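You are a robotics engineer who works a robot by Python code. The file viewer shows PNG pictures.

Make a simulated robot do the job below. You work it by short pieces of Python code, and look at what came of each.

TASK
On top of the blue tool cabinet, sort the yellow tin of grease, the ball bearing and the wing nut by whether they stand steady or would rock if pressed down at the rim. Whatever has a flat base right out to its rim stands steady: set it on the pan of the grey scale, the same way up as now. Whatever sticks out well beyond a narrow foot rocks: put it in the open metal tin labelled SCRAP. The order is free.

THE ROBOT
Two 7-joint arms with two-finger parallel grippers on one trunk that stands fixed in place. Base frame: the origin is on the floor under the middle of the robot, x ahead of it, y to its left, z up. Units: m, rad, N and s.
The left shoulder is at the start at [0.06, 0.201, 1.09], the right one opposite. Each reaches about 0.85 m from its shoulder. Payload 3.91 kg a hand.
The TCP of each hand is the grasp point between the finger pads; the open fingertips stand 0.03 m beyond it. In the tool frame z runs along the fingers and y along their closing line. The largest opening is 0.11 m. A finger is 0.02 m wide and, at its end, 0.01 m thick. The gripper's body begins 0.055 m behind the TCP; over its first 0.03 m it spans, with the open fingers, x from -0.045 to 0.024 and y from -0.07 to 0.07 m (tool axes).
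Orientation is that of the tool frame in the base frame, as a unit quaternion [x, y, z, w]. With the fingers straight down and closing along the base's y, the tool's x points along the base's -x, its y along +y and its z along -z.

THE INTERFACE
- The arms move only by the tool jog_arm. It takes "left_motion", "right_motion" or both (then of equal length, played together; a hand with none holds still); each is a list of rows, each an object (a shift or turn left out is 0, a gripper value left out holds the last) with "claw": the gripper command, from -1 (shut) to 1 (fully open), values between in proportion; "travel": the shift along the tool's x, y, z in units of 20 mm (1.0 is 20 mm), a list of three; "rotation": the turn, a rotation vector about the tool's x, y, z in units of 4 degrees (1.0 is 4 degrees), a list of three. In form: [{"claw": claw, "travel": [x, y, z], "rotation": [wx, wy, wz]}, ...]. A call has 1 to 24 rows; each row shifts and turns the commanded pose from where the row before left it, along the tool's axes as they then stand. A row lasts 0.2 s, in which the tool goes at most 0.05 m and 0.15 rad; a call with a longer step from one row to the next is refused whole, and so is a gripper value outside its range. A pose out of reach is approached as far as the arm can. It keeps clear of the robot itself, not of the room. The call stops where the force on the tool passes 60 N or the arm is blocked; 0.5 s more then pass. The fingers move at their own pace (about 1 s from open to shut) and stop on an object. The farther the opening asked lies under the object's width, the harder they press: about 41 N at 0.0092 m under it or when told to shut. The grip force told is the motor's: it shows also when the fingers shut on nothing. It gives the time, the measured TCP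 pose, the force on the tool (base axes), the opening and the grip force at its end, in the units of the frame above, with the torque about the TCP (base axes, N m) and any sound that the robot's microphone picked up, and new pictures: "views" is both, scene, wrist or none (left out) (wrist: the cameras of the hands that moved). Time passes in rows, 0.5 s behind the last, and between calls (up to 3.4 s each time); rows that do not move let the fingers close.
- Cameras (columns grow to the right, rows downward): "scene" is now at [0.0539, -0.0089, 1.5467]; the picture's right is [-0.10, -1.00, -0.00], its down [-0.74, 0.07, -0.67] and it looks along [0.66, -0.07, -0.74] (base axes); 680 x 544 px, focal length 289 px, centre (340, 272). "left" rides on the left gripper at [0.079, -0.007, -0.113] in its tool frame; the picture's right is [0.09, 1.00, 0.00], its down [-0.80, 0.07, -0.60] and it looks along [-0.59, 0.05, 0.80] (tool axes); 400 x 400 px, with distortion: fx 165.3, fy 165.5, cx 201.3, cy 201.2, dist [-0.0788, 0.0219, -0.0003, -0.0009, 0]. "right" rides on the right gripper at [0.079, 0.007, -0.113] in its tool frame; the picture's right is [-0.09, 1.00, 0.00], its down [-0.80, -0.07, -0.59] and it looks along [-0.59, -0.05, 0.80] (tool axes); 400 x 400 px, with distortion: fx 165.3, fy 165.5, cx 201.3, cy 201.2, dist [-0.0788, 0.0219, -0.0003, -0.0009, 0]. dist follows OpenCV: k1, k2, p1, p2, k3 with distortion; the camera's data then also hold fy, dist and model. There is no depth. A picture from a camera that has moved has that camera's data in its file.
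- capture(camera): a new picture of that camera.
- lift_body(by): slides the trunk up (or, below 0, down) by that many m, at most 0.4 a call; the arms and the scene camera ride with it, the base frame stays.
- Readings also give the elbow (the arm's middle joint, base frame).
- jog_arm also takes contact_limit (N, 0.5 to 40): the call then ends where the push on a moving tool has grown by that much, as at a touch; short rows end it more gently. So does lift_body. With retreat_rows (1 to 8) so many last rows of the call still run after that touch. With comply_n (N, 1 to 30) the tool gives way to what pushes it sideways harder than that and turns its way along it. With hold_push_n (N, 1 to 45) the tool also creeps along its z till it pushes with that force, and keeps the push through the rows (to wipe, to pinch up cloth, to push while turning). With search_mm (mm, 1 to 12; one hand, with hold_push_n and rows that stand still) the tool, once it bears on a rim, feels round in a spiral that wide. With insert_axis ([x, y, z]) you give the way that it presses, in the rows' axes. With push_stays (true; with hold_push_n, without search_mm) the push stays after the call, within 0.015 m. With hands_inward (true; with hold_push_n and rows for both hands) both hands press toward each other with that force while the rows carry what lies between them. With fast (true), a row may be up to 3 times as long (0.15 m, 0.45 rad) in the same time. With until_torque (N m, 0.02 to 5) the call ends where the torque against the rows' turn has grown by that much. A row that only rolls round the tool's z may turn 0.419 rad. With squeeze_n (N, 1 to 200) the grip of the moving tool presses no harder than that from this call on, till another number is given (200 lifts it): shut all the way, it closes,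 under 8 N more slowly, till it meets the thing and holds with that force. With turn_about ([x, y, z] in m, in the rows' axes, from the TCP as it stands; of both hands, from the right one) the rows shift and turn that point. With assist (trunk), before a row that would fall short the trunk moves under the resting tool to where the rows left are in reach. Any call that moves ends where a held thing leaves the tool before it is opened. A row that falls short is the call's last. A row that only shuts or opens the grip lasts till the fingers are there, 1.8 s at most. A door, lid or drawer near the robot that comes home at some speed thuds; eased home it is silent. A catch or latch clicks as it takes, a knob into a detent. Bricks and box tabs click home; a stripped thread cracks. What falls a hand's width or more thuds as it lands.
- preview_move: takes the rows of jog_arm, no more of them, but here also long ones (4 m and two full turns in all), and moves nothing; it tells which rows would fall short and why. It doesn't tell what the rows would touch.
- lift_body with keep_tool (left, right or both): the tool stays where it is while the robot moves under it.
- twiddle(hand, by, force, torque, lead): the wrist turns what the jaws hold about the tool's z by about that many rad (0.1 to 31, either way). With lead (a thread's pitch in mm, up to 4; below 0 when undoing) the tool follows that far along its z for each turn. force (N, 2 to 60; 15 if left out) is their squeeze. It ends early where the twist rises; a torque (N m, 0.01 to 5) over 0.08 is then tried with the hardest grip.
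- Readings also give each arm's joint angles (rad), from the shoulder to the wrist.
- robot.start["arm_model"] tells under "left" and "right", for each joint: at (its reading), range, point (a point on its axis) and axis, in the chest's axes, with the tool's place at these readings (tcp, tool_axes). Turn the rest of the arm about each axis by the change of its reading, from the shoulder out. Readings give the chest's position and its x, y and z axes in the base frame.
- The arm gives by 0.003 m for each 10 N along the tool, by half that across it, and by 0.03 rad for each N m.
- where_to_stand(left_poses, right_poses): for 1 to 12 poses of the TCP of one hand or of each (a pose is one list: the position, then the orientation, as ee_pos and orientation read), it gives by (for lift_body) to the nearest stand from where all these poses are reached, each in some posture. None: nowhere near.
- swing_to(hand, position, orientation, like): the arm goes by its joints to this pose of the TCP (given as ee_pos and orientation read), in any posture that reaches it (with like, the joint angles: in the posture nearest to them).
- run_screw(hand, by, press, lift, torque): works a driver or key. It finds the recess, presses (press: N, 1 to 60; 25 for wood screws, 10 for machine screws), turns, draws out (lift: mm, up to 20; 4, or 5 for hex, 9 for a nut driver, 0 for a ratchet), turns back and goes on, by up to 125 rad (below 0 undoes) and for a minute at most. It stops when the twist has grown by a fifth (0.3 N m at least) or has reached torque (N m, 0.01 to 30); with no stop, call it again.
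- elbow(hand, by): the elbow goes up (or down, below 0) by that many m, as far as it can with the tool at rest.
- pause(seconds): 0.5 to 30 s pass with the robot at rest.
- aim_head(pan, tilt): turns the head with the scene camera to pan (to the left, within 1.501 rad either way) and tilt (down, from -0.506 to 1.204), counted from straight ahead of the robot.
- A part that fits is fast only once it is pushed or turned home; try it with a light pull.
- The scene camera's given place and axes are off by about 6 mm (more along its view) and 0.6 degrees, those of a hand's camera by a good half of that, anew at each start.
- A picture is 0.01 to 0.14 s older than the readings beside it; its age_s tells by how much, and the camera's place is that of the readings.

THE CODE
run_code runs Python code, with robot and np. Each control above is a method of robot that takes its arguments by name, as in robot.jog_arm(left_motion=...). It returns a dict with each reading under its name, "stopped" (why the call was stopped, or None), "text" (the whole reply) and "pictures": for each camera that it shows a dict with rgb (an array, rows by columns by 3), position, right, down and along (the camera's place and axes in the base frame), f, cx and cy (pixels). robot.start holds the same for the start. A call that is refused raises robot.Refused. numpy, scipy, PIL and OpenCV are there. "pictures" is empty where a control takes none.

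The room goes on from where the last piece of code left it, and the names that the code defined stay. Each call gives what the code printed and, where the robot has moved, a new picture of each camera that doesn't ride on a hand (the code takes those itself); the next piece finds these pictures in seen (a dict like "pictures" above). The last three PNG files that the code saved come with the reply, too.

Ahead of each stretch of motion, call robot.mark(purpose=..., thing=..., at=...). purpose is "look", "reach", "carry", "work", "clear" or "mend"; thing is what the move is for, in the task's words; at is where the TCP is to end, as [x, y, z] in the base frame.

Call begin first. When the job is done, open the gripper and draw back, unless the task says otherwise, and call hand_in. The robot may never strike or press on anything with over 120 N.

Request:
begin()

```text
The code runs in /workdir/runs/start0.
time: 0.0
left_ee_pos: [0.3742, 0.0479, 1.2101]
left_orientation: [0.0, 1.0, 0.001, -0.001]
left_force: [1.0, 0.2, -0.5]
left_ft_torque: [0.03, 0.01, 0.0]
left_opening: 0.1099
left_grasp_force: 0.1
left_joint angles: [-0.684, 0.298, 0.0, 1.496, -0.269, 1.574, 0.714]
left_elbow: [0.1375, 0.2531, 1.4148]
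right_ee_pos: [0.311, -0.3201, 1.2984]
right_orientation: [0.001, 1.0, 0.0, -0.001]
right_force: [0.3, 0.9, 0.3]
right_ft_torque: [-0.02, -0.01, -0.01]
right_opening: 0.11
right_grasp_force: 0.1
right_joint angles: [0.305, -0.148, 0.347, 1.401, -0.314, 1.878, -0.058]
right_elbow: [0.0132, -0.3005, 1.4098]
trunk travel left (down, up): [-0.534, 0.056]
chest position: [0.0001, -0.0, 1.0897]
chest axes: [[1.0, -0.0002, -0.001], [0.0002, 1.0, 0.0005], [0.001, -0.0005, 1.0]]
head pan, tilt: [-0.098, 0.838]
at 0 s; pictures: scene
```

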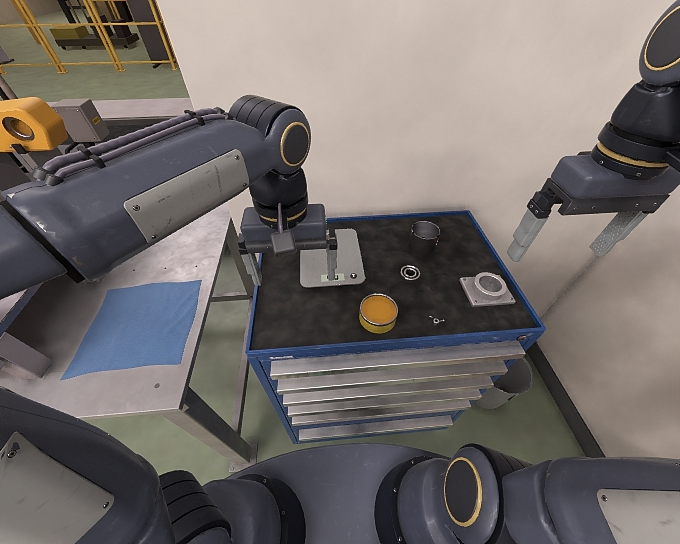

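```python
from PIL import Image
import cv2
print(robot.start.keys())
print(robot.start['arm_model'])
def save(p,name,crop=None,scale=1):
    im=Image.fromarray(p['rgb'])
    if crop: im=im.crop(crop)
    if scale!=1: im=im.resize((int(im.width*scale),int(im.height*scale)),Image.LANCZOS)
    im.save(name)
S0=robot.capture(camera='scene')['pictures']['scene']
L0=robot.capture(camera='left')['pictures']['left']
R0=robot.capture(camera='right')['pictures']['right']
print({k:v for k,v in S0.items() if k!='rgb'})
print({k:v for k,v in L0.items() if k!='rgb'})
print({k:v for k,v in R0.items() if k!='rgb'})
save(S0,'s.png',(280,195,560,365),4)
save(L0,'l.png',None,2.5)
save(R0,'r.png',None,2.5)
```

```text
dict_keys(['stopped', 'text', 'time', 'left_ee_pos', 'left_orientation', 'left_force', 'left_ft_torque', 'left_opening', 'left_grasp_force', 'left_joint angles', 'left_elbow', 'right_ee_pos', 'right_orientation', 'right_force', 'right_ft_torque', 'right_opening', 'right_grasp_force', 'right_joint angles', 'right_elbow', 'trunk travel left (down, up)', 'chest position', 'chest axes', 'head pan, tilt', 'pictures', 'arm_model'])
{'left': {'at': [-0.68365, 0.29897, 0.00017, 1.49522, -0.26896, 1.57376, 0.71367], 'range': [[-2.25147, 2.25147], [-1.46608, 2.05949], [-2.56563, 2.56563], [0.03491, 2.6529], [-2.86234, 2.86234], [-2.00713, 2.00713], [-3.00197, 3.00197]], 'point': [[0.059, 0.1467, -0.151], [0.0589, 0.202, 0.0002], [0.0819, 0.2175, 0.0977], [0.1357, 0.2538, 0.3252], [0.2112, 0.1885, 0.3257], [0.3715, 0.0496, 0.3266], [0.3716, 0.0495, 0.2566]], 'axis': [[-0.001, 0.3434, 0.9392], [0.632, 0.7281, -0.2655], [-0.2273, -0.1534, -0.9617], [0.6321, 0.728, -0.2656], [-0.7559, 0.6547, -0.0043], [0.6547, 0.7559, 0.0002], [-0.0011, 0.0007, 1.0]], 'slides': [False, False, False, False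, False, False, False], 'tcp': [0.3717, 0.0494, 0.1216], 'tool_axes': [[-1.0, 0.0002, -0.0011], [0.0002, 1.0, -0.0007], [0.0011, -0.0007, -1.0]]}, 'right': {'at': [0.30543, -0.148, 0.34715, 1.40185, -0.31451, 1.87797, -0.05777], 'range': [[-2.25147, 2.25147], [-1.46608, 2.05949], [-2.56563, 2.56563], [0.03491, 2.6529], [-2.86234, 2.86234], [-2.00713, 2.00713], [-3.00197, 3.00197]], 'point': [[0.059, -0.1457, -0.1508], [0.0589, -0.2008, 0.0004], [0.0445, -0.231, 0.0961], [0.011, -0.3012, 0.3196], [0.1059, -0.3067, 0.3499], [0.3078, -0.3184, 0.4142], [0.3078, -0.3184, 0.3442]], 'axis': [[0.001, 0.3424, -0.9396], [0.3003, 0.8961, 0.3269], [-0.1417, -0.297, 0.9443], [-0.0386, 0.9549, 0.2945], [0.9513, -0.0551, 0.3034], [0.0579, 0.9983, -0.0002], [0.0011, -0.0003, -1.0]], 'slides': [False, False, False, False, False, False, False], 'tcp': [0.308, -0.3185, 0.2092], 'tool_axes': [[-1.0, 0.0003, -0.0011], [0.0003, 1.0, -0.0003], [0.0011, -0.0003, -1.0]]}}
{'position': array([ 0.0539, -0.0089,  1.5467]), 'right': array([-9.790e-02, -9.952e-01, -4.000e-04]), 'down': array([-0.7405,  0.0731, -0.6681]), 'along': array([ 0.6649, -0.0651, -0.7441]), 'f': 288.7, 'cx': 340.0, 'cy': 272.0, 'age_s': 0.097}
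{'position': array([0.2945, 0.0416, 1.3255]), 'right': array([-0.0866,  0.9963, -0.001 ]), 'down': array([0.8018, 0.0703, 0.5934]), 'along': array([ 0.5913,  0.0506, -0.8049]), 'f': 165.3, 'cx': 201.3, 'cy': 201.2, 'fy': 165.5, 'dist': array([-0.0788,  0.0219, -0.0003, -0.0009,  0.    ]), 'model': 'radial', 'age_s': 0.081}
{'position': array([ 0.2322, -0.313 ,  1.4101]), 'right': array([0.0886, 0.9961, 0.001 ]), 'down': array([ 0.8025, -0.072 ,  0.5922]), 'along': array([ 0.5901, -0.0516, -0.8057]), 'f': 165.3, 'cx': 201.3, 'cy': 201.2, 'fy': 165.5, 'dist': array([-0.0788,  0.0219, -0.0003, -0.0009,  0.    ]), 'model': 'radial', 'age_s': 0.089}
at 0 s; pictures: s.png, l.png, r.png
```

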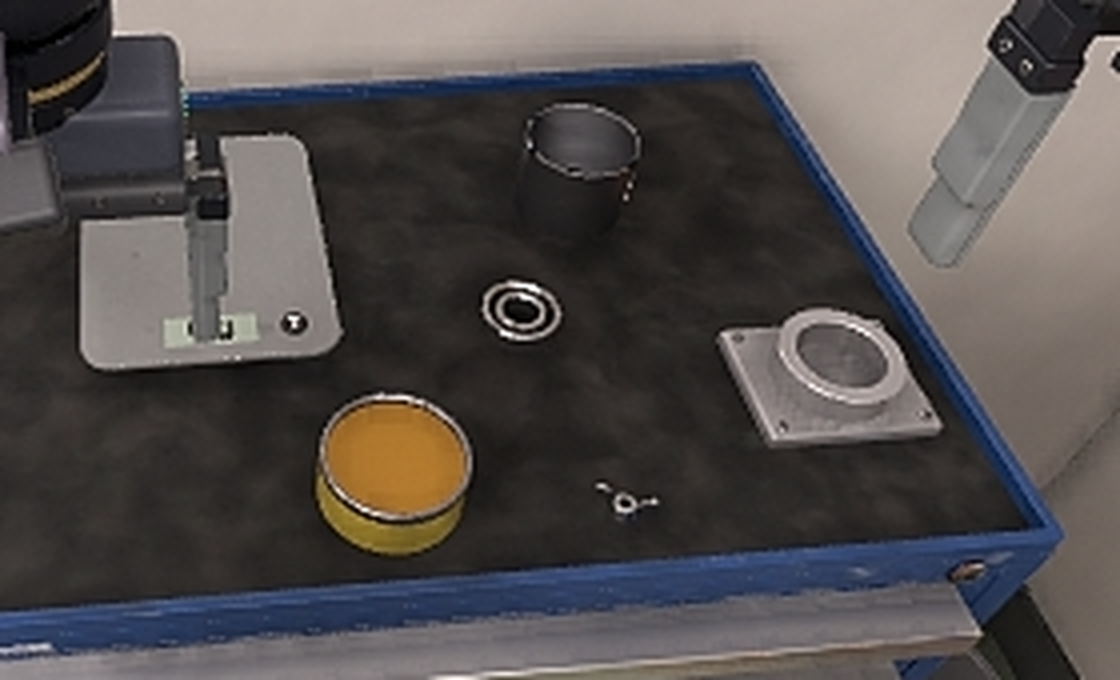

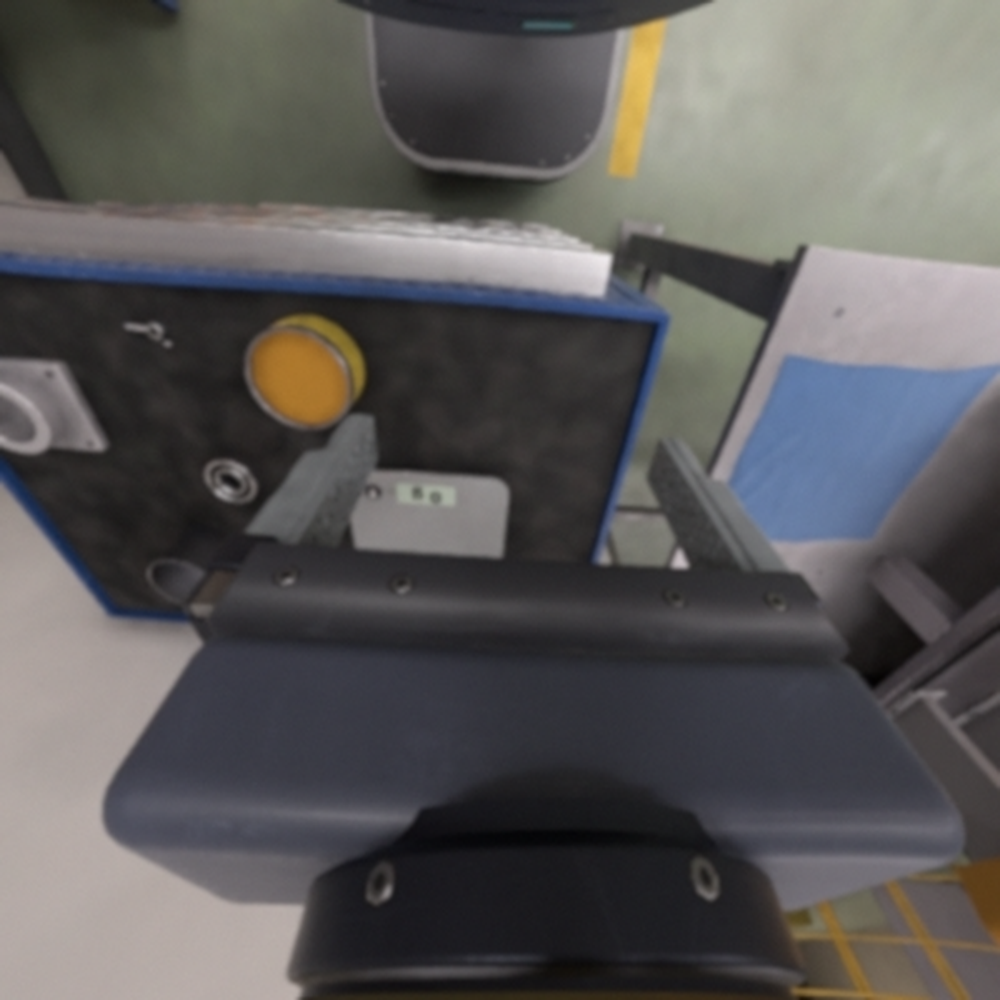

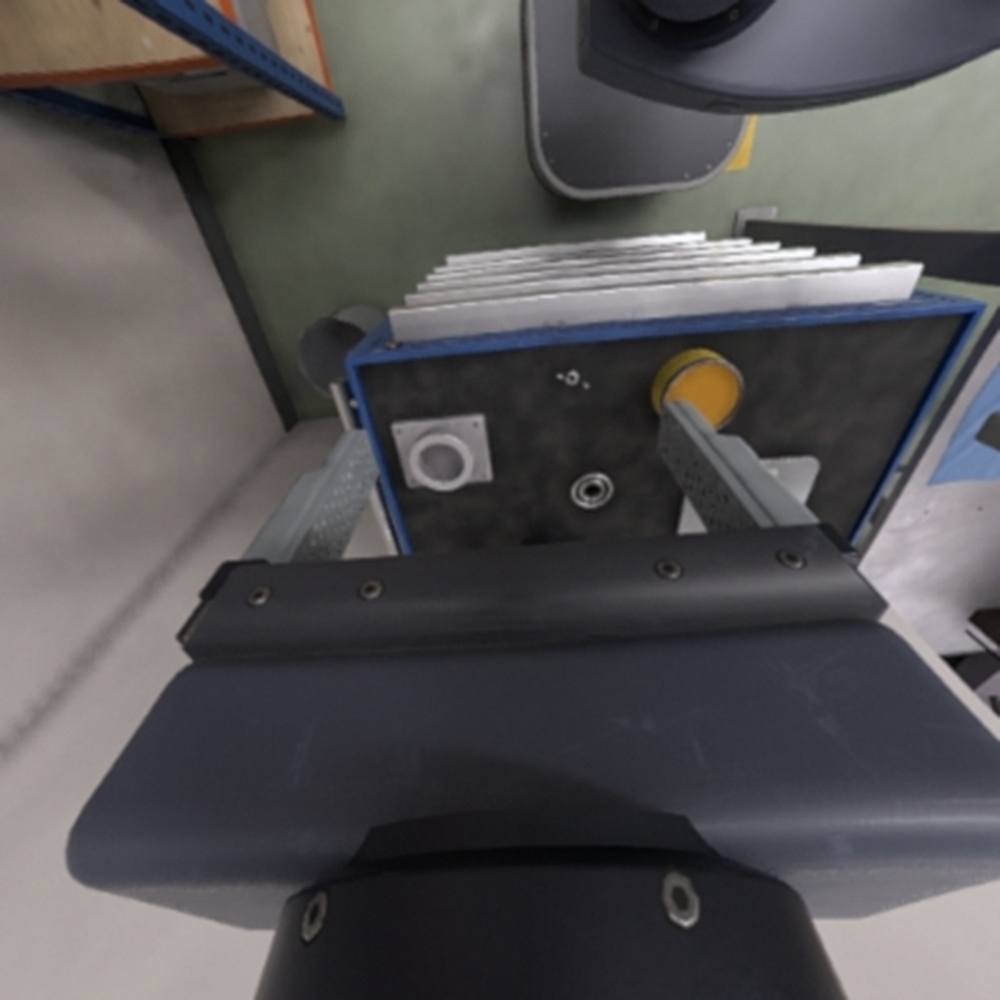

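```python
def ray(p,u,v):
    if 'dist' in p:
        K=np.array([[p['f'],0,p['cx']],[0,p['fy'],p['cy']],[0,0,1.]])
        x,y=cv2.undistortPointsIter(np.array([[[u,v]]],float),K,np.array(p['dist'],float),None,None,(3,100,1e-9))[0,0]
    else:
        x=(u-p['cx'])/p['f']; y=(v-p['cy'])/p['f']
    d=np.array(p['along'])+x*np.array(p['right'])+y*np.array(p['down'])
    return np.array(p['position'],float),d/np.linalg.norm(d)
def proj(p,X):
    X=np.atleast_2d(X)-np.array(p['position'])
    c=np.stack([X@p['right'],X@p['down'],X@p['along']],1)
    x=c[:,0]/c[:,2]; y=c[:,1]/c[:,2]
    if 'dist' in p:
        k1,k2,p1,p2,k3=p['dist']; r2=x*x+y*y; g=1+k1*r2+k2*r2**2+k3*r2**3
        x,y=x*g+2*p1*x*y+p2*(r2+2*x*x), y*g+p1*(r2+2*y*y)+2*p2*x*y
        return np.stack([p['f']*x+p['cx'],p['fy']*y+p['cy']],1)
    return np.stack([p['f']*x+p['cx'],p['f']*y+p['cy']],1)
def tri(*obs):
    A=np.zeros((3,3));b=np.zeros(3);rs=[]
    for p,u,v in obs:
        o,d=ray(p,u,v);M=np.eye(3)-np.outer(d,d);A+=M;b+=M@o;rs.append((o,M))
    X=np.linalg.solve(A,b)
    return X.round(4),[round(float(np.linalg.norm(M@(X-o))),4) for o,M in rs]
def onz(p,u,v,z):
    o,d=ray(p,u,v);return (o+d*(z-o[2])/d[2]).round(4)
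s=lambda u,v:(S0,280+u/4-.5,195+v/4-.5)
l=lambda u,v:(L0,u/2.5-.5,v/2.5-.5)
r=lambda u,v:(R0,u/2.5-.5,v/2.5-.5)
print('bearing',tri(s(521,309),l(230,481),r(592,490)))
print('nut',tri(s(625,502),l(154,331),r(572,378)))
print('grease top',tri(s(396,457),l(299,377),r(703,396)))
print('flange top',tri(s(843,355),r(439,462)))
print('scrap top',tri(s(582,139),l(178,581)))
print('T button',tri(s(293,323),l(374,492)))
print('corner FR',tri(s(1058,535),r(349,359)))
print('corner FL',tri((S0,247,354),l(668,314),r(990,304)))
print('flange corner',tri(s(771,442),l(62,362),r(484,415)))
print('flange corner',tri(s(719,332),l(107,449),r(492,480)))
save(S0,'s.png',(390,205,470,295),10)
save(S0,'s2.png',(345,280,465,345),9)
save(S0,'s3.png',(285,215,385,305),10)
```

```text
bearing (array([ 0.5427, -0.231 ,  0.9768]), [0.0112, 0.0082, 0.006])
nut (array([ 0.3955, -0.2566,  0.9702]), [0.0095, 0.0071, 0.0055])
grease top (array([ 0.4151, -0.1219,  1.0041]), [0.0103, 0.0086, 0.0064])
flange top (array([ 0.4526, -0.4037,  1.0226]), [0.0005, 0.0005])
scrap top (array([ 0.6903, -0.3243,  0.9942]), [0.0014, 0.0014])
T button (array([ 0.6009, -0.0977,  0.9095]), [0.0051, 0.0051])
corner FR (array([ 0.3378, -0.478 ,  1.0013]), [0.0027, 0.0027])
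corner FL (array([0.3451, 0.1641, 0.9877]), [0.0073, 0.0094, 0.005])
flange corner (array([ 0.4309, -0.3588,  0.9664]), [0.0108, 0.0069, 0.0057])
flange corner (array([ 0.5199, -0.3592,  0.9675]), [0.0114, 0.0072, 0.0059])
at 0 s; pictures: s.png, s2.png, s3.png
```

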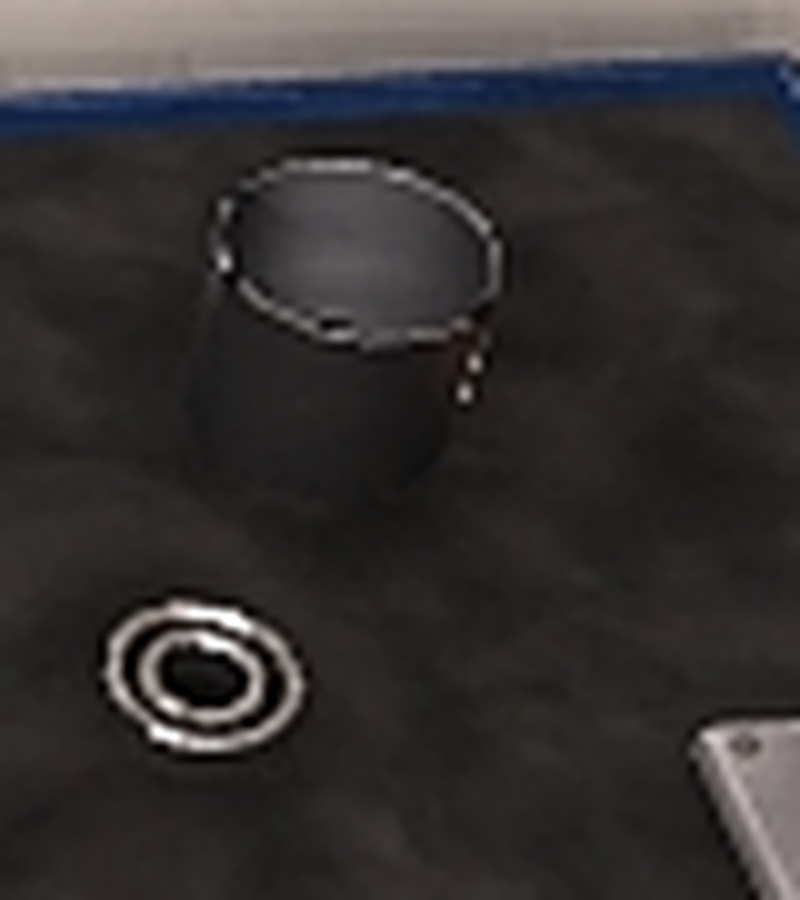

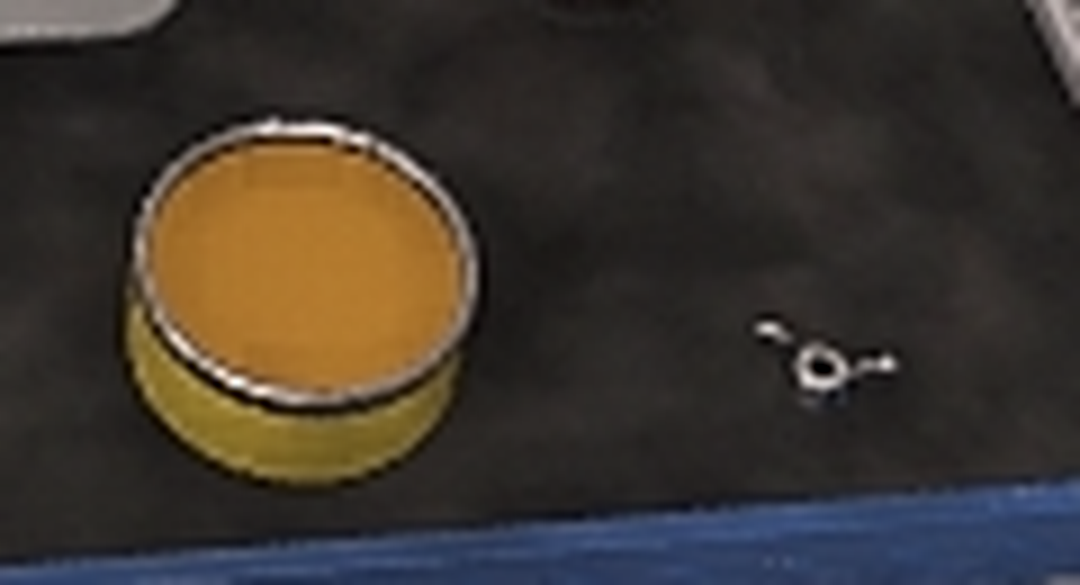

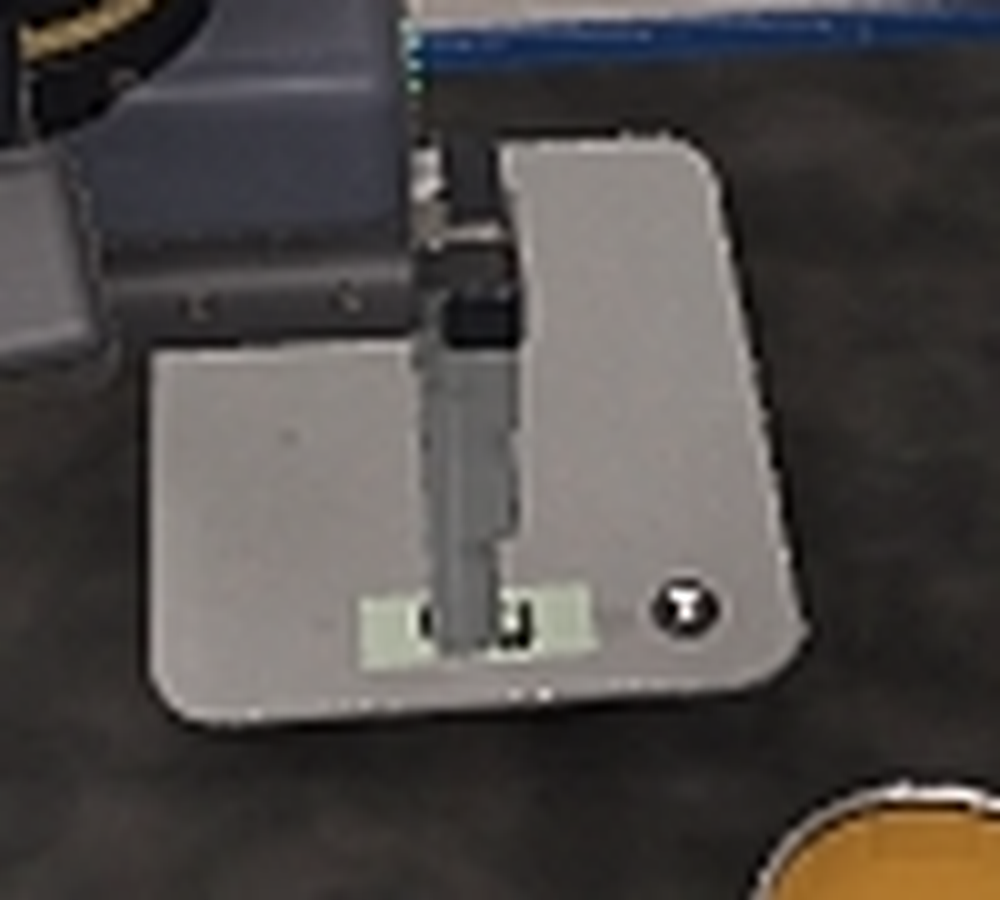

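```python
def zoom(p,name,box,sc,gamma=1.0,marks=None):
    a=p['rgb'].astype(np.float32)/255
    a=(a**gamma*255).astype(np.uint8)
    im=Image.fromarray(a).crop(box).resize(((box[2]-box[0])*sc,(box[3]-box[1])*sc),Image.BICUBIC)
    a=np.array(im)
    st=10 if sc>=5 else 20
    for u in range((box[0]//st+1)*st,box[2],st):
        x=int((u-box[0]+.5)*sc); cv2.line(a,(x,0),(x,8),(255,255,0),1); cv2.putText(a,str(u),(x-12,20),0,0.38,(255,255,0),1)
    for v in range((box[1]//st+1)*st,box[3],st):
        y=int((v-box[1]+.5)*sc); cv2.line(a,(0,y),(8,y),(255,255,0),1); cv2.putText(a,str(v),(10,y+4),0,0.38,(255,255,0),1)
    if marks is not None:
        for u,v in marks:
            cv2.circle(a,(int((u-box[0]+.5)*sc),int((v-box[1]+.5)*sc)),1,(255,0,0),-1)
    Image.fromarray(a).save(name)
zoom(L0,'a.png',(0,90,220,260),5,0.7)
zoom(R0,'b.png',(130,110,340,230),5,0.7)
zoom(S0,'c.png',(230,195,560,365),4,0.6)
print(tri(l(230,481),r(592,490)),tri(l(154,331),r(572,378)),tri(l(299,377),r(703,396)))
```

```text
(array([ 0.5458, -0.226 ,  0.9707]), [0.0036, 0.0036]) (array([ 0.3969, -0.2523,  0.9652]), [0.0035, 0.0035]) (array([ 0.4166, -0.1161,  0.9969]), [0.0045, 0.0045])
at 0 s; pictures: a.png, b.png, c.png
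```

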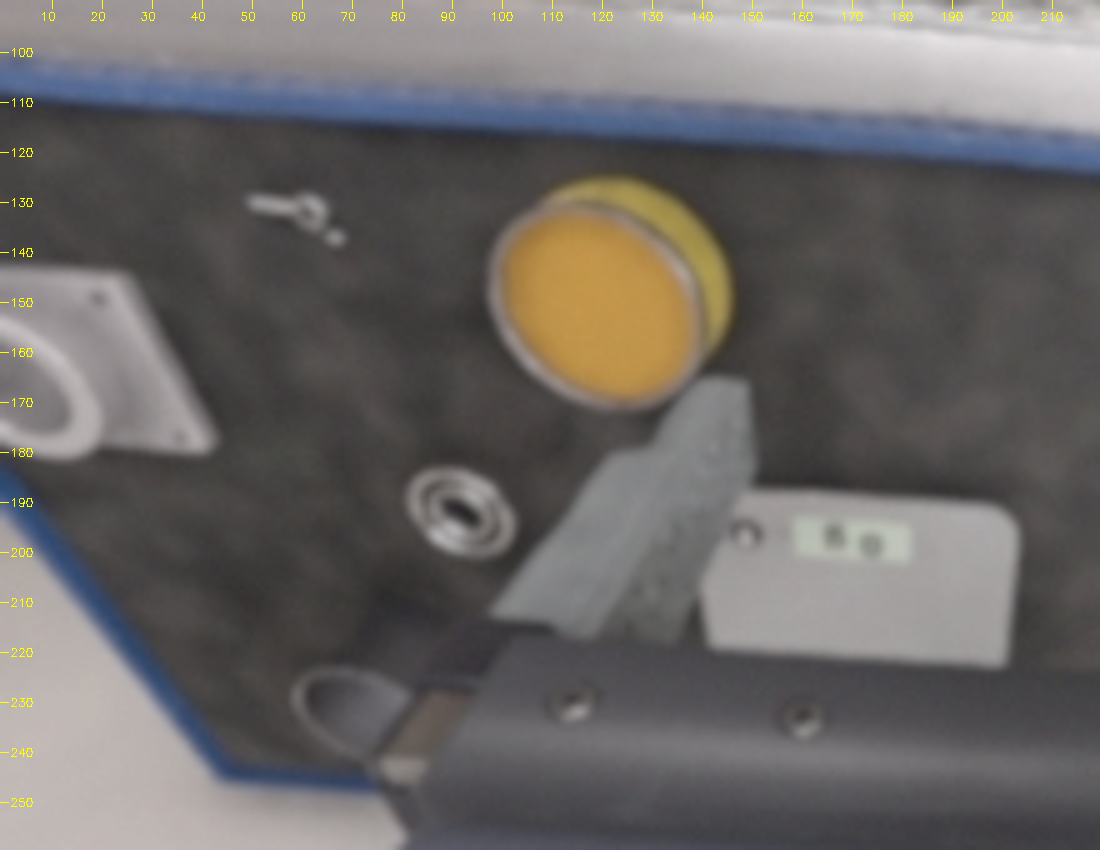

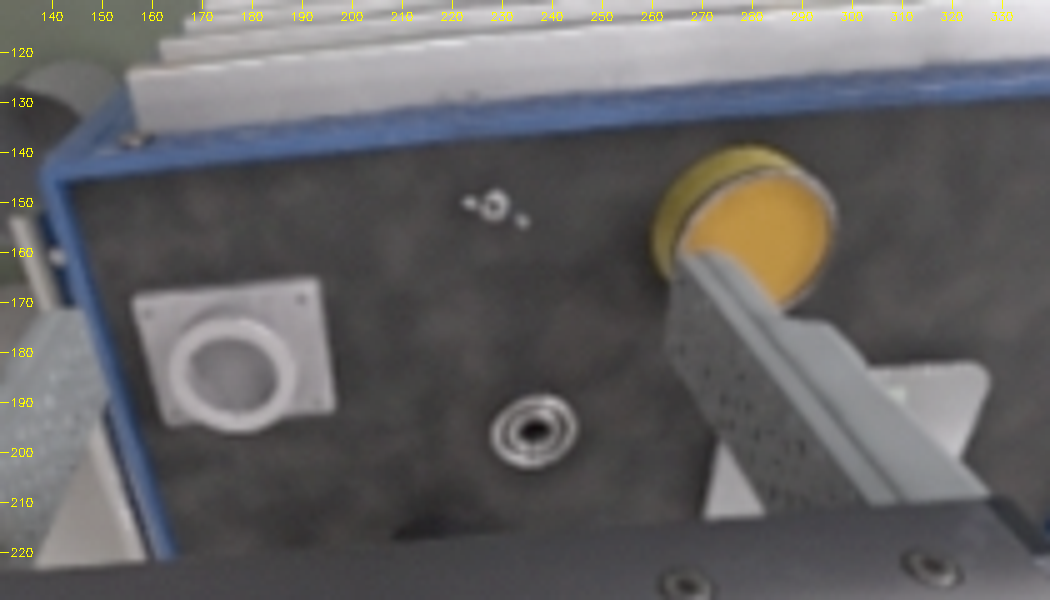

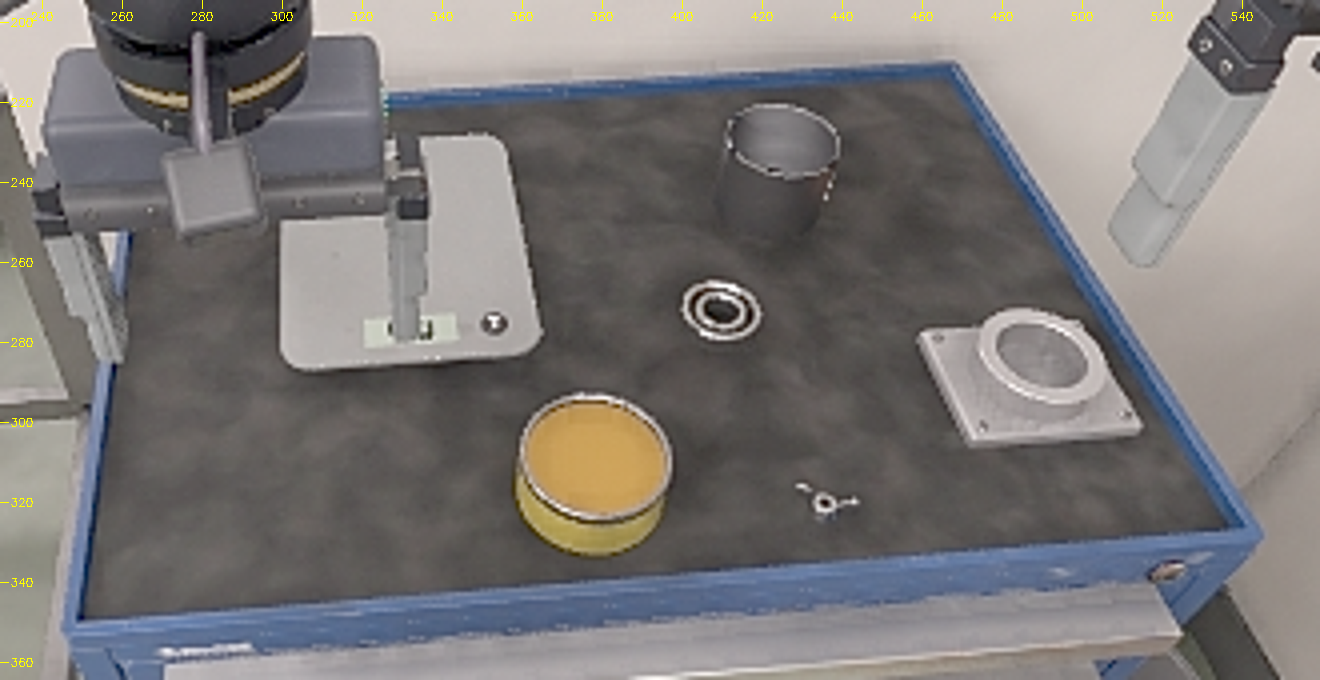

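```python
from scipy.optimize import least_squares
from scipy.spatial.transform import Rotation as Rot
S0['cam']='scene';L0['cam']='left';R0['cam']='right'
def Z(p,box,sc): return lambda x,y:(p,box[0]+x/sc-.5,box[1]+y/sc-.5)
l=Z(L0,(0,90),5); r=Z(R0,(130,110),5); s=Z(S0,(230,195),4)
OBS={'bearing':[s(721,309),l(461,512),r(535,431)],'nut':[s(825,502),l(310,211),r(494,206)],
'grease':[s(596,457),l(598,305),r(757,241)],'h1':[s(982,427),l(98,298),r(301,299)],'h2':[s(938,338),l(181,437),r(317,401)],
'h3':[s(1126,414),r(149,313)],'ftop':[s(1043,355),r(232,374)],'T':[s(493,322),l(745,533)],'FR':[s(1260,535),r(45,172)],'BR':[s(955,63),l(218,780)],
'd1':[s(458,341),l(796,516)],'d2':[s(365,347),l(912,522)],'d3':[s(364,319),l(911,564)],'d4':[s(456,313),l(794,557)],'scrap':[s(782,139),l(358,716)],
'FL':[s(63,630),(L0,668/2.5-.5,312/2.5-.5),(R0,990/2.5-.5,303/2.5-.5)],
'w1':[s(802,486),l(336,238),r(522,221)],'w2':[s(853,501),l(256,203),r(469,203)]}
CAMS=['scene','left','right']; SIG={'scene':(.005,.009),'left':(.003,.005),'right':(.003,.005)}
CAL={c:np.zeros(6) for c in CAMS}
def cor(p,cal=None):
    e=(cal or CAL)[p['cam']]
    M=np.stack([p['right'],p['down'],p['along']],1)
    q=dict(p); q['position']=np.array(p['position'])+M@e[:3]
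    M2=M@Rot.from_rotvec(e[3:]).as_matrix()
    q['right'],q['down'],q['along']=M2.T
    return q
FIX=[]
def bundle(flat=[],sig=0.5):
    global CAL,PT
    names=list(OBS); X0=np.concatenate([np.zeros(18)]+[tri(*OBS[n])[0] for n in names])
    def f(x):
        cal={c:x[6*i:6*i+6] for i,c in enumerate(CAMS)}; res=[]
        P={n:x[18+3*i:21+3*i] for i,n in enumerate(names)}
        for n in names:
            for p,u,v in OBS[n]: res+=list((proj(cor(p,cal),P[n])[0]-[u,v])/sig)
        for (p,u,v),X,sg in FIX: res+=list((proj(cor(p,cal),X)[0]-[u,v])/sg)
        for c in CAMS: res+=list(cal[c][:3]/SIG[c][0])+list(cal[c][3:]/SIG[c][1])
        for g in flat:
            m=np.mean([P[n][2] for n in g]); res+=[(P[n][2]-m)/.0007 for n in g]
        return np.array(res)
    o=least_squares(f,X0,loss='soft_l1',x_scale=.01)
    CAL={c:o.x[6*i:6*i+6] for i,c in enumerate(CAMS)}
    C=np.linalg.inv(o.jac.T@o.jac); sd=np.sqrt(np.diag(C))
    PT={n:o.x[18+3*i:21+3*i] for i,n in enumerate(names)}
    for c in CAMS: print(c,CAL[c].round(4))
    for i,n in enumerate(names): print(n,PT[n].round(4),sd[18+3*i:21+3*i].round(4),[round(float(np.linalg.norm(proj(cor(p),PT[n])[0]-[u,v])),1) for p,u,v in OBS[n]])
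FLAT=[['h1','h2','h3'],['d1','d2','d3','d4','T'],['FR','FL','BR'],['w1','w2']]
bundle(FLAT)
def tips(pos,q,op):
    R=Rot.from_quat(q).as_matrix()
    return np.array([np.array(pos)+R@[x,sg*(op/2+t),.03] for sg in(-1,1) for x in(-.01,.01) for t in (0,.01)])
st=robot.start
TL=tips(st['left_ee_pos'],st['left_orientation'],.11);TR=tips(st['right_ee_pos'],st['right_orientation'],.11)
zoom(S0,'c.png',(230,215,640,305),4,0.6,proj(cor(S0),np.vstack([TL,TR])))
zoom(L0,'a.png',(90,140,330,240),5,0.7,proj(cor(L0),TL))
zoom(R0,'b.png',(90,140,330,240),5,0.7,proj(cor(R0),TR))
```

```text
scene [-0.0075  0.0021 -0.0011 -0.0046 -0.0105 -0.0128]
left [-0.0012 -0.0018 -0.0014  0.0009 -0.0021  0.0009]
right [-0.      0.0028  0.0016 -0.003  -0.0011  0.0028]
bearing [ 0.5454 -0.2273  0.9739] [0.0054 0.0032 0.0064] [0.1, 0.1, 0.1]
nut [ 0.3969 -0.2533  0.9678] [0.0039 0.0031 0.0062] [0.3, 0.3, 0.1]
grease [ 0.4172 -0.118   1.0005] [0.0039 0.0027 0.0057] [0.4, 0.3, 0.8]
h1 [ 0.4403 -0.3649  0.972 ] [0.0045 0.0041 0.0065] [0.5, 0.2, 0.3]
h2 [ 0.5115 -0.3637  0.9719] [0.0052 0.0042 0.0065] [0.2, 0.1, 0.2]
h3 [ 0.4414 -0.4556  0.972 ] [0.0047 0.0052 0.0065] [0.1, 0.1]
ftop [ 0.4746 -0.409   0.9939] [0.0056 0.005  0.0075] [0.0, 0.1]
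T [ 0.5474 -0.0766  0.9722] [0.0072 0.0036 0.0089] [0.5, 0.4]
FR [ 0.353  -0.4903  0.9739] [0.004  0.0058 0.0067] [0.2, 0.2]
BR [ 0.7949 -0.4835  0.9739] [0.0096 0.0069 0.0067] [0.1, 0.1]
d1 [ 0.5339 -0.0506  0.9721] [0.007  0.0034 0.0089] [0.2, 0.2]
d2 [0.533  0.0095 0.9721] [0.007  0.0034 0.0089] [0.1, 0.1]
d3 [0.5588 0.0093 0.9721] [0.0075 0.0035 0.0089] [0.3, 0.3]
d4 [ 0.5593 -0.0524  0.9721] [0.0075 0.0034 0.0089] [0.4, 0.4]
scrap [ 0.6423 -0.2826  1.0341] [0.0077 0.0049 0.0067] [0.3, 0.3]
FL [0.3485 0.1764 0.974 ] [0.0037 0.005  0.0067] [0.2, 0.3, 0.1]
w1 [ 0.4043 -0.2392  0.9761] [0.0039 0.003  0.006 ] [0.5, 0.3, 0.2]
w2 [ 0.3917 -0.2674  0.9762] [0.0038 0.0032 0.006 ] [0.4, 0.3, 0.1]
at 0 s; pictures: c.png, a.png, b.png
```

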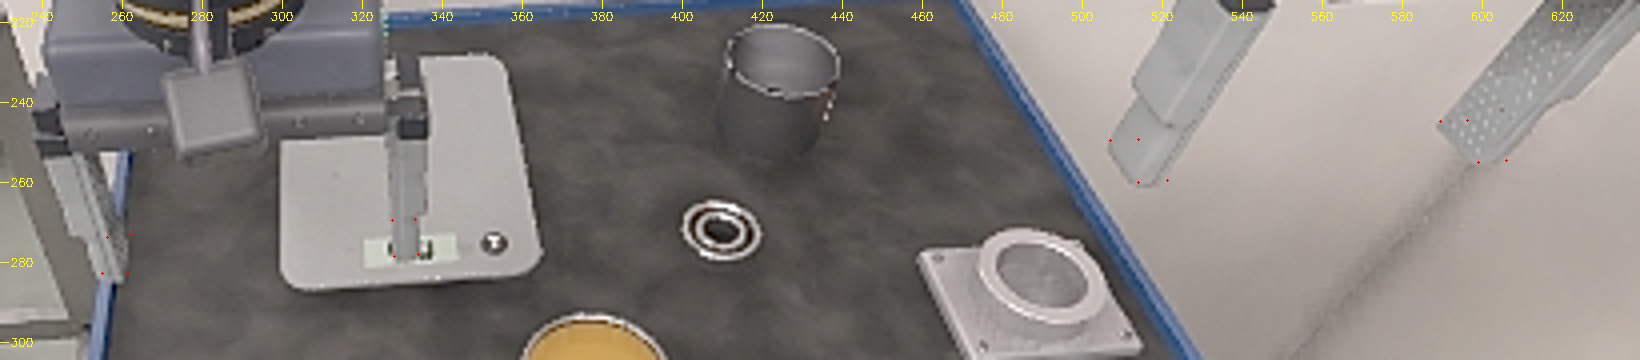

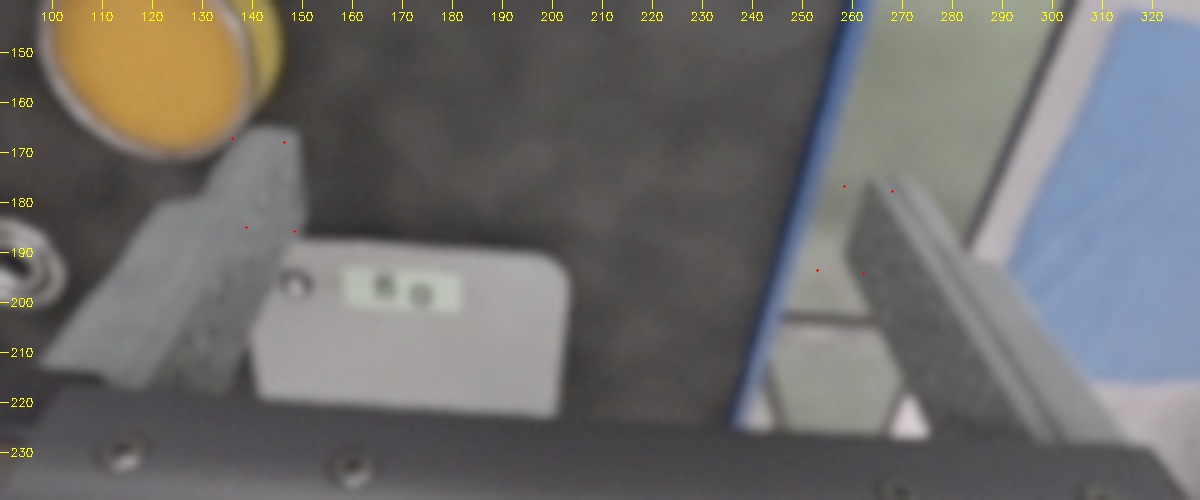

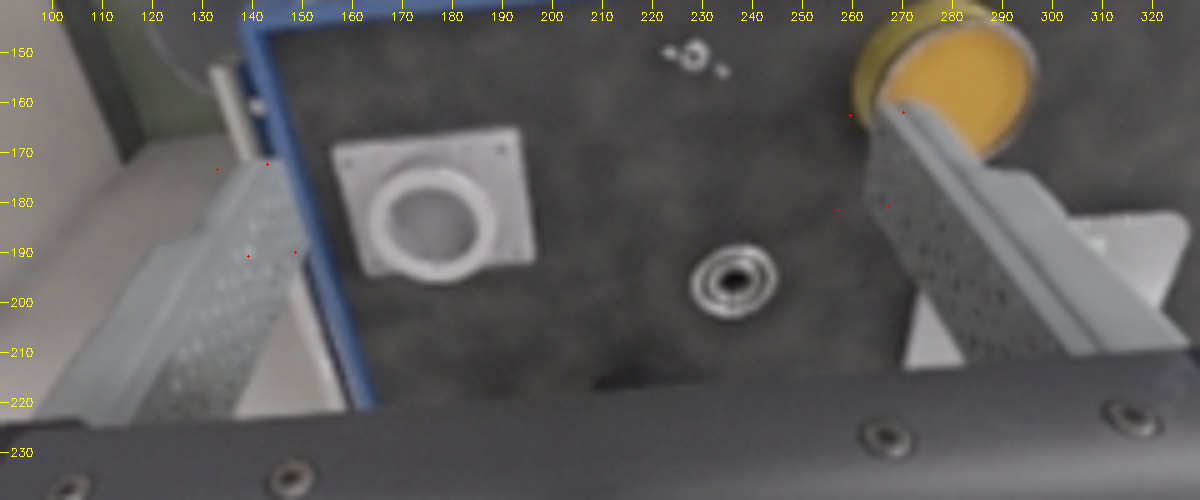

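```python
la=Z(L0,(90,140),5); ra=Z(R0,(90,140),5); sa=Z(S0,(230,215),4)
# tips order: sg(-1,1), x(-.01,.01), t(0,.01)
FIX[:]=[(la(297,130),TL[2],1.5),(la(868,178),TL[6],1.5),(la(308,222),TL[0],1.5),(la(846,257),TL[4],1.5),
(ra(285,160),TR[2],1.5),(ra(878,104),TR[6],1.5),(ra(312,245),TR[0],1.5),(ra(866,200),TR[4],1.5),
(sa(406,260),(TL[2]+TL[3])/2,1.),(sa(113,281),(TL[6]+TL[7])/2,1.),(sa(1150,186),(TR[6]+TR[7])/2,1.),(sa(1487,165),(TR[2]+TR[3])/2,1.),(sa(1438,125),TR[0],1.)]
bundle(FLAT)
def oz(o,z): return onz(cor(o[0]),o[1],o[2],z)
zg=PT['grease'][2]
print('grease rim',[oz(s(*a),zg) for a in[(520,455),(673,460),(592,393),(600,520)]])
print('bearing rim',[oz(s(*a),PT['bearing'][2]) for a in[(682,307),(761,312),(718,279),(724,340)]])
print('scrap rim',[oz(s(*a),PT['scrap'][2]) for a in[(724,136),(840,144),(776,104),(790,175)]])
print('scale',[oz(s(*a),PT['T'][2]) for a in[(280,222),(280,345),(305,370),(520,355),(542,330),(506,152),(480,135),(425,137)]])
def circ(c,rad,z,n=48): 
    t=np.linspace(0,2*np.pi,n,endpoint=False);return np.stack([c[0]+rad*np.cos(t),c[1]+rad*np.sin(t),np.full(n,z)],1)
M=np.vstack([circ(PT['grease'],.0425,zg),circ(PT['grease'],.0415,zg-.042),circ(PT['bearing'],.026,PT['bearing'][2]),circ(PT['bearing'],.026,zg-.042),circ(PT['scrap'],.0375,PT['scrap'][2]),circ(PT['scrap'],.0375,zg-.042)])
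zoom(S0,'c.png',(345,210,465,345),8,0.5,proj(cor(S0),M))
zoom(L0,'a.png',(40,115,160,250),8,0.6,proj(cor(L0),M))
```

```text
scene [-0.0083  0.0003  0.     -0.0042 -0.0061 -0.0109]
left [-0.0046 -0.0003  0.001  -0.0011 -0.0019  0.0031]
right [-0.004   0.0039  0.0034 -0.0049 -0.0026  0.0049]
bearing [ 0.5499 -0.2317  0.971 ] [0.003  0.0017 0.0038] [0.1, 0.1, 0.1]
nut [ 0.4005 -0.2574  0.9647] [0.002  0.0016 0.0035] [0.2, 0.3, 0.1]
grease [ 0.4212 -0.1214  0.9978] [0.0019 0.0011 0.003 ] [0.2, 0.2, 0.8]
h1 [ 0.4441 -0.3699  0.9687] [0.0025 0.0022 0.0038] [0.4, 0.2, 0.2]
h2 [ 0.5157 -0.369   0.9686] [0.003  0.0023 0.0038] [0.2, 0.1, 0.2]
h3 [ 0.4449 -0.4615  0.9687] [0.0028 0.0029 0.0039] [0.2, 0.2]
ftop [ 0.4781 -0.4143  0.9912] [0.0039 0.0032 0.0055] [0.1, 0.1]
T [ 0.5506 -0.0796  0.9714] [0.0056 0.0024 0.007 ] [0.4, 0.4]
FR [ 0.3557 -0.4963  0.9704] [0.0025 0.0035 0.0044] [0.2, 0.2]
BR [ 0.8016 -0.4913  0.9704] [0.0064 0.0047 0.0044] [0.2, 0.2]
d1 [ 0.5372 -0.0534  0.9713] [0.0053 0.002  0.007 ] [0.2, 0.2]
d2 [0.5365 0.0067 0.9713] [0.0054 0.0015 0.0071] [0.1, 0.1]
d3 [0.5623 0.0064 0.9713] [0.0059 0.0016 0.0071] [0.4, 0.3]
d4 [ 0.5627 -0.0553  0.9713] [0.0059 0.002  0.007 ] [0.4, 0.4]
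scrap [ 0.6472 -0.2875  1.0316] [0.0057 0.0038 0.0049] [0.3, 0.3]
FL [0.353  0.1752 0.9705] [0.0019 0.0024 0.0043] [0.4, 0.5, 0.1]
w1 [ 0.4081 -0.2433  0.9729] [0.0019 0.0014 0.0032] [0.3, 0.2, 0.2]
w2 [ 0.3953 -0.2716  0.973 ] [0.0019 0.0016 0.0032] [0.5, 0.3, 0.2]
grease rim [array([ 0.4267, -0.0787,  0.9978]), array([ 0.4159, -0.1653,  0.9978]), array([ 0.4674, -0.1275,  0.9978]), array([ 0.3804, -0.1168,  0.9978])]
bearing rim [array([ 0.5541, -0.2062,  0.971 ]), array([ 0.5453, -0.2577,  0.971 ]), array([ 0.5774, -0.2365,  0.971 ]), array([ 0.5234, -0.227 ,  0.971 ])]
scrap rim [array([ 0.655 , -0.2488,  1.0316]), array([ 0.64  , -0.326 ,  1.0316]), array([ 0.6865, -0.2943,  1.0316]), array([ 0.6118, -0.2827,  1.0316])]
scale [array([0.6582, 0.0624, 0.9714]), array([0.543 , 0.0615, 0.9714]), array([0.5208, 0.0455, 0.9714]), array([ 0.5216, -0.0926,  0.9714]), array([ 0.5415, -0.1098,  0.9714]), array([ 0.7205, -0.108 ,  0.9714]), array([ 0.742 , -0.0905,  0.9714]), array([ 0.7432, -0.0481,  0.9714])]
at 0 s; pictures: c.png, a.png
```

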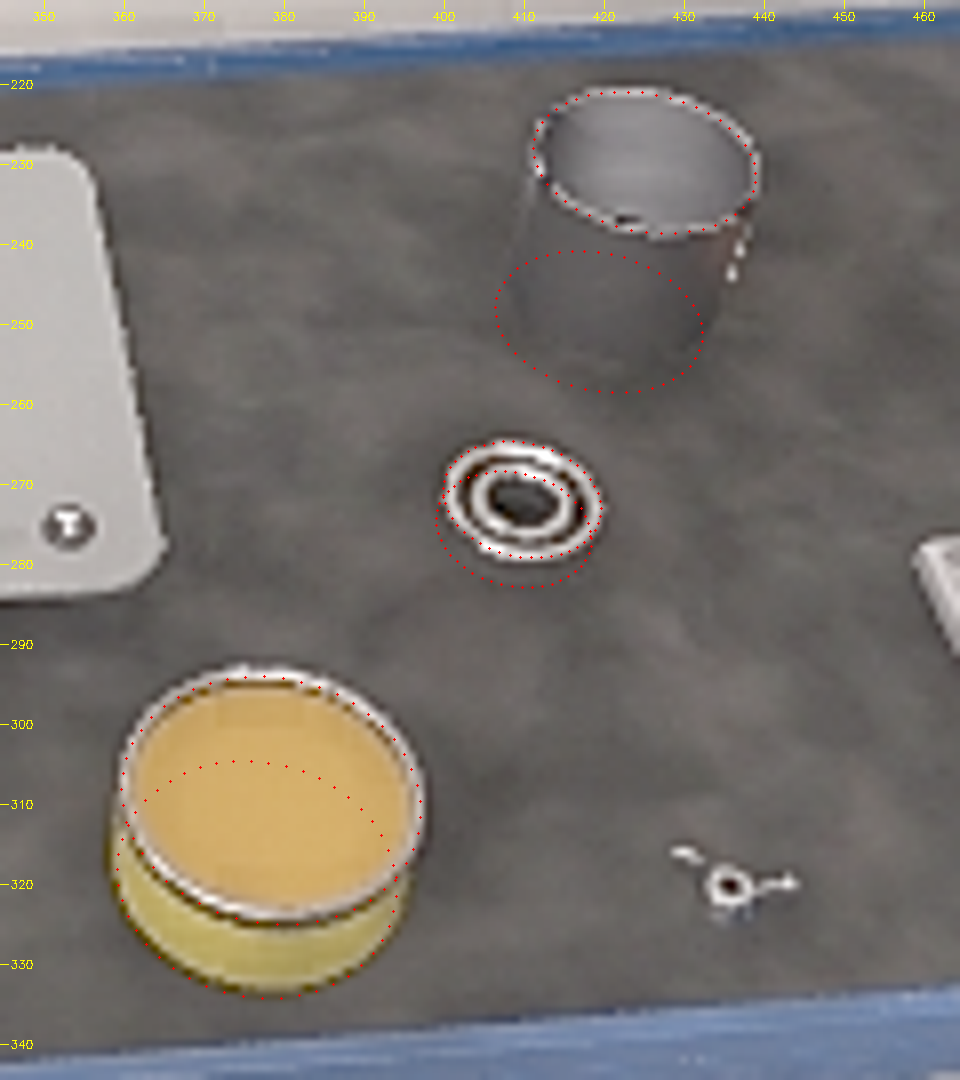

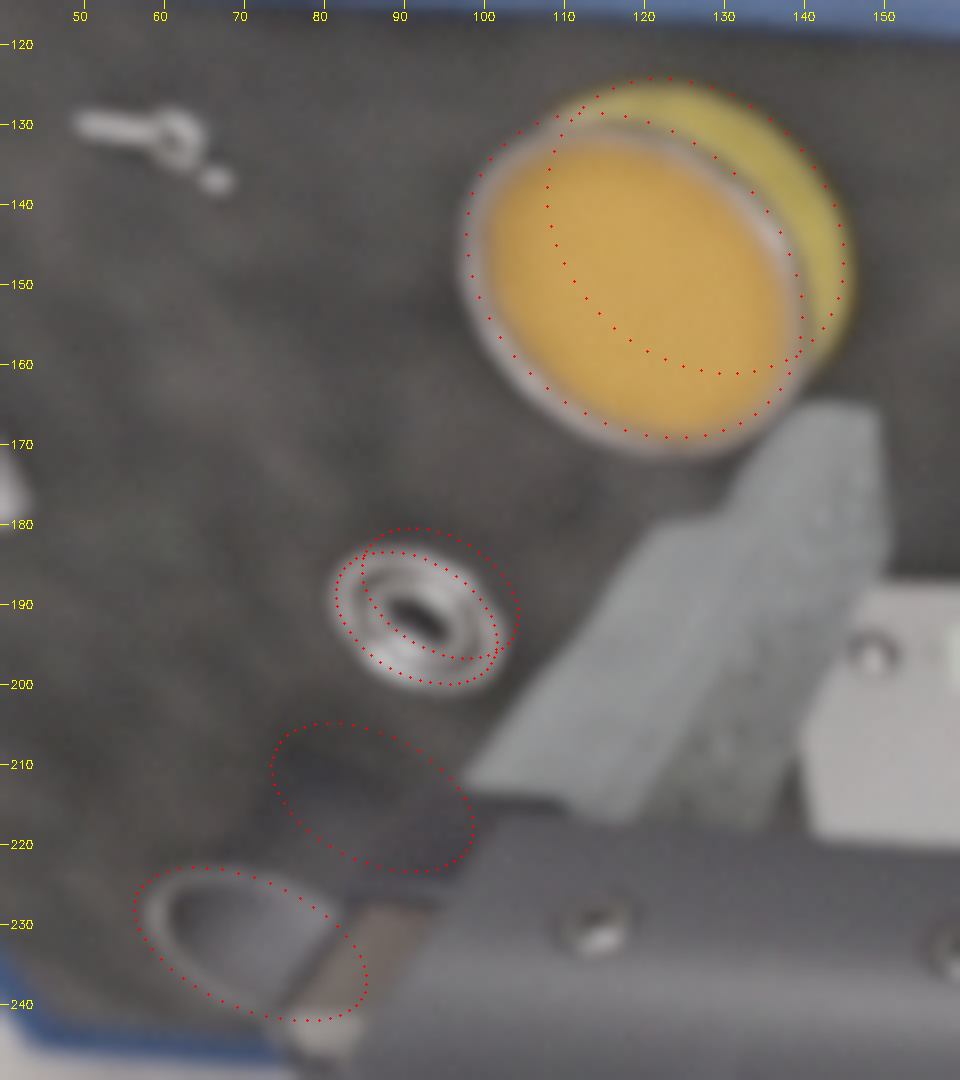

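```python
from scipy.interpolate import CubicSpline, PchipInterpolator
from scipy.spatial.transform import Slerp
RD=Rot.from_quat([0,1,0,0])
def ori(yaw=0,tilt=0): # tilt>0: fingers point forward
    return Rot.from_euler('z',yaw,degrees=True)*Rot.from_euler('y',-tilt,degrees=True)*RD
last=robot.start
def pose(h): return np.array(last[h+'_ee_pos'],float),Rot.from_quat(last[h+'_orientation'])
def cl(op): return float(np.clip(op/.055-1,-1,1))
def rows(h,pts,R1=None,op=None,step=.035,n=None,rnd=.03,rfrac=1.0):
    p0,R0_=pose(h); R1=R0_ if R1 is None else R1
    P=[p0]+[np.array(p,float) for p in pts]
    Q=[P[0]]
    for i in range(1,len(P)-1):
        a,b,c=P[i-1],P[i],P[i+1]
        da=min(rnd,np.linalg.norm(a-b)*.5);dc=min(rnd,np.linalg.norm(c-b)*.5)
        A=b+(a-b)/np.linalg.norm(a-b)*da;C=b+(c-b)/np.linalg.norm(c-b)*dc
        for t in np.linspace(0,1,12):Q.append((1-t)**2*A+2*t*(1-t)*b+t*t*C)
    Q.append(P[-1]);Q=np.array(Q)
    d=np.r_[0,np.cumsum(np.linalg.norm(np.diff(Q,axis=0),axis=1))]
    ang=(R0_.inv()*R1).magnitude()
    if n is None: n=int(min(24,max(2,np.ceil(d[-1]*1.35/step),np.ceil(ang*1.35/.13/rfrac))))
    t=np.linspace(0,1,n+1); e=.35*t+.65*(3*t*t-2*t**3)
    X=np.stack([np.interp(e*d[-1],d,Q[:,k]) for k in range(3)],1)
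    Rs=Slerp([0,1],Rot.concatenate([R0_,R1]))(np.clip(e/rfrac,0,1))
    out=[]
    for i in range(n):
        row={'travel':(Rs[i].inv().apply(X[i+1]-X[i])/.02).tolist(),'rotation':(np.degrees((Rs[i].inv()*Rs[i+1]).as_rotvec())/4).tolist()}
        if op is not None: row['claw']=cl(op)
        out.append(row)
    return out
def jog(h,rw,**k):
    global last
    last=robot.jog_arm(**{h+'_motion':rw},**k)
    print('stopped:',last['stopped'],'| t',last['time'],*[(n,last[h+'_'+n]) for n in('ee_pos','orientation','force','ft_torque','opening','grasp_force')],last['chest position'])
    for ln in last['text'].splitlines():
        if 'sound' in ln.lower() or 'heard' in ln.lower(): print(ln)
    return last
def cap(c):
    p=robot.capture(camera=c)['pictures'][c];p['cam']=c;return p
print(ori(0,15).as_matrix().round(3))
PP=lambda p,R:list(p)+R.as_quat().tolist()
print(robot.where_to_stand(left_poses=[PP([.419,-.1215,.996],ori(0,15)),PP([.672,.002,1.014],ori(0,15)),PP([.672,.002,1.06],ori(0,15))],
 right_poses=[PP([.4005,-.2574,.988],ori(66,0)),PP([.4005,-.2574,.988],ori(-24,0)),PP([.647,-.2875,1.09],ori(66,0)),PP([.647,-.2875,1.0],ori(66,0)),PP([.55,-.232,.988],ori(45,0)),PP([.615,-.062,1.005],ori(45,0)),PP([.615,-.062,1.08],ori(45,0))])['text'])
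rw=rows('left',[[.392,-.1215,1.11],[.4035,-.1215,1.054]],ori(0,15),.11,rnd=.05)
print(len(rw),robot.preview_move(left_motion=rw)['text'])
```

```text
[[-0.966  0.     0.259]
 [ 0.     1.     0.   ]
 [-0.259  0.    -0.966]]
by: None
10 every row is in reach
at 0 s; pictures: scene
```

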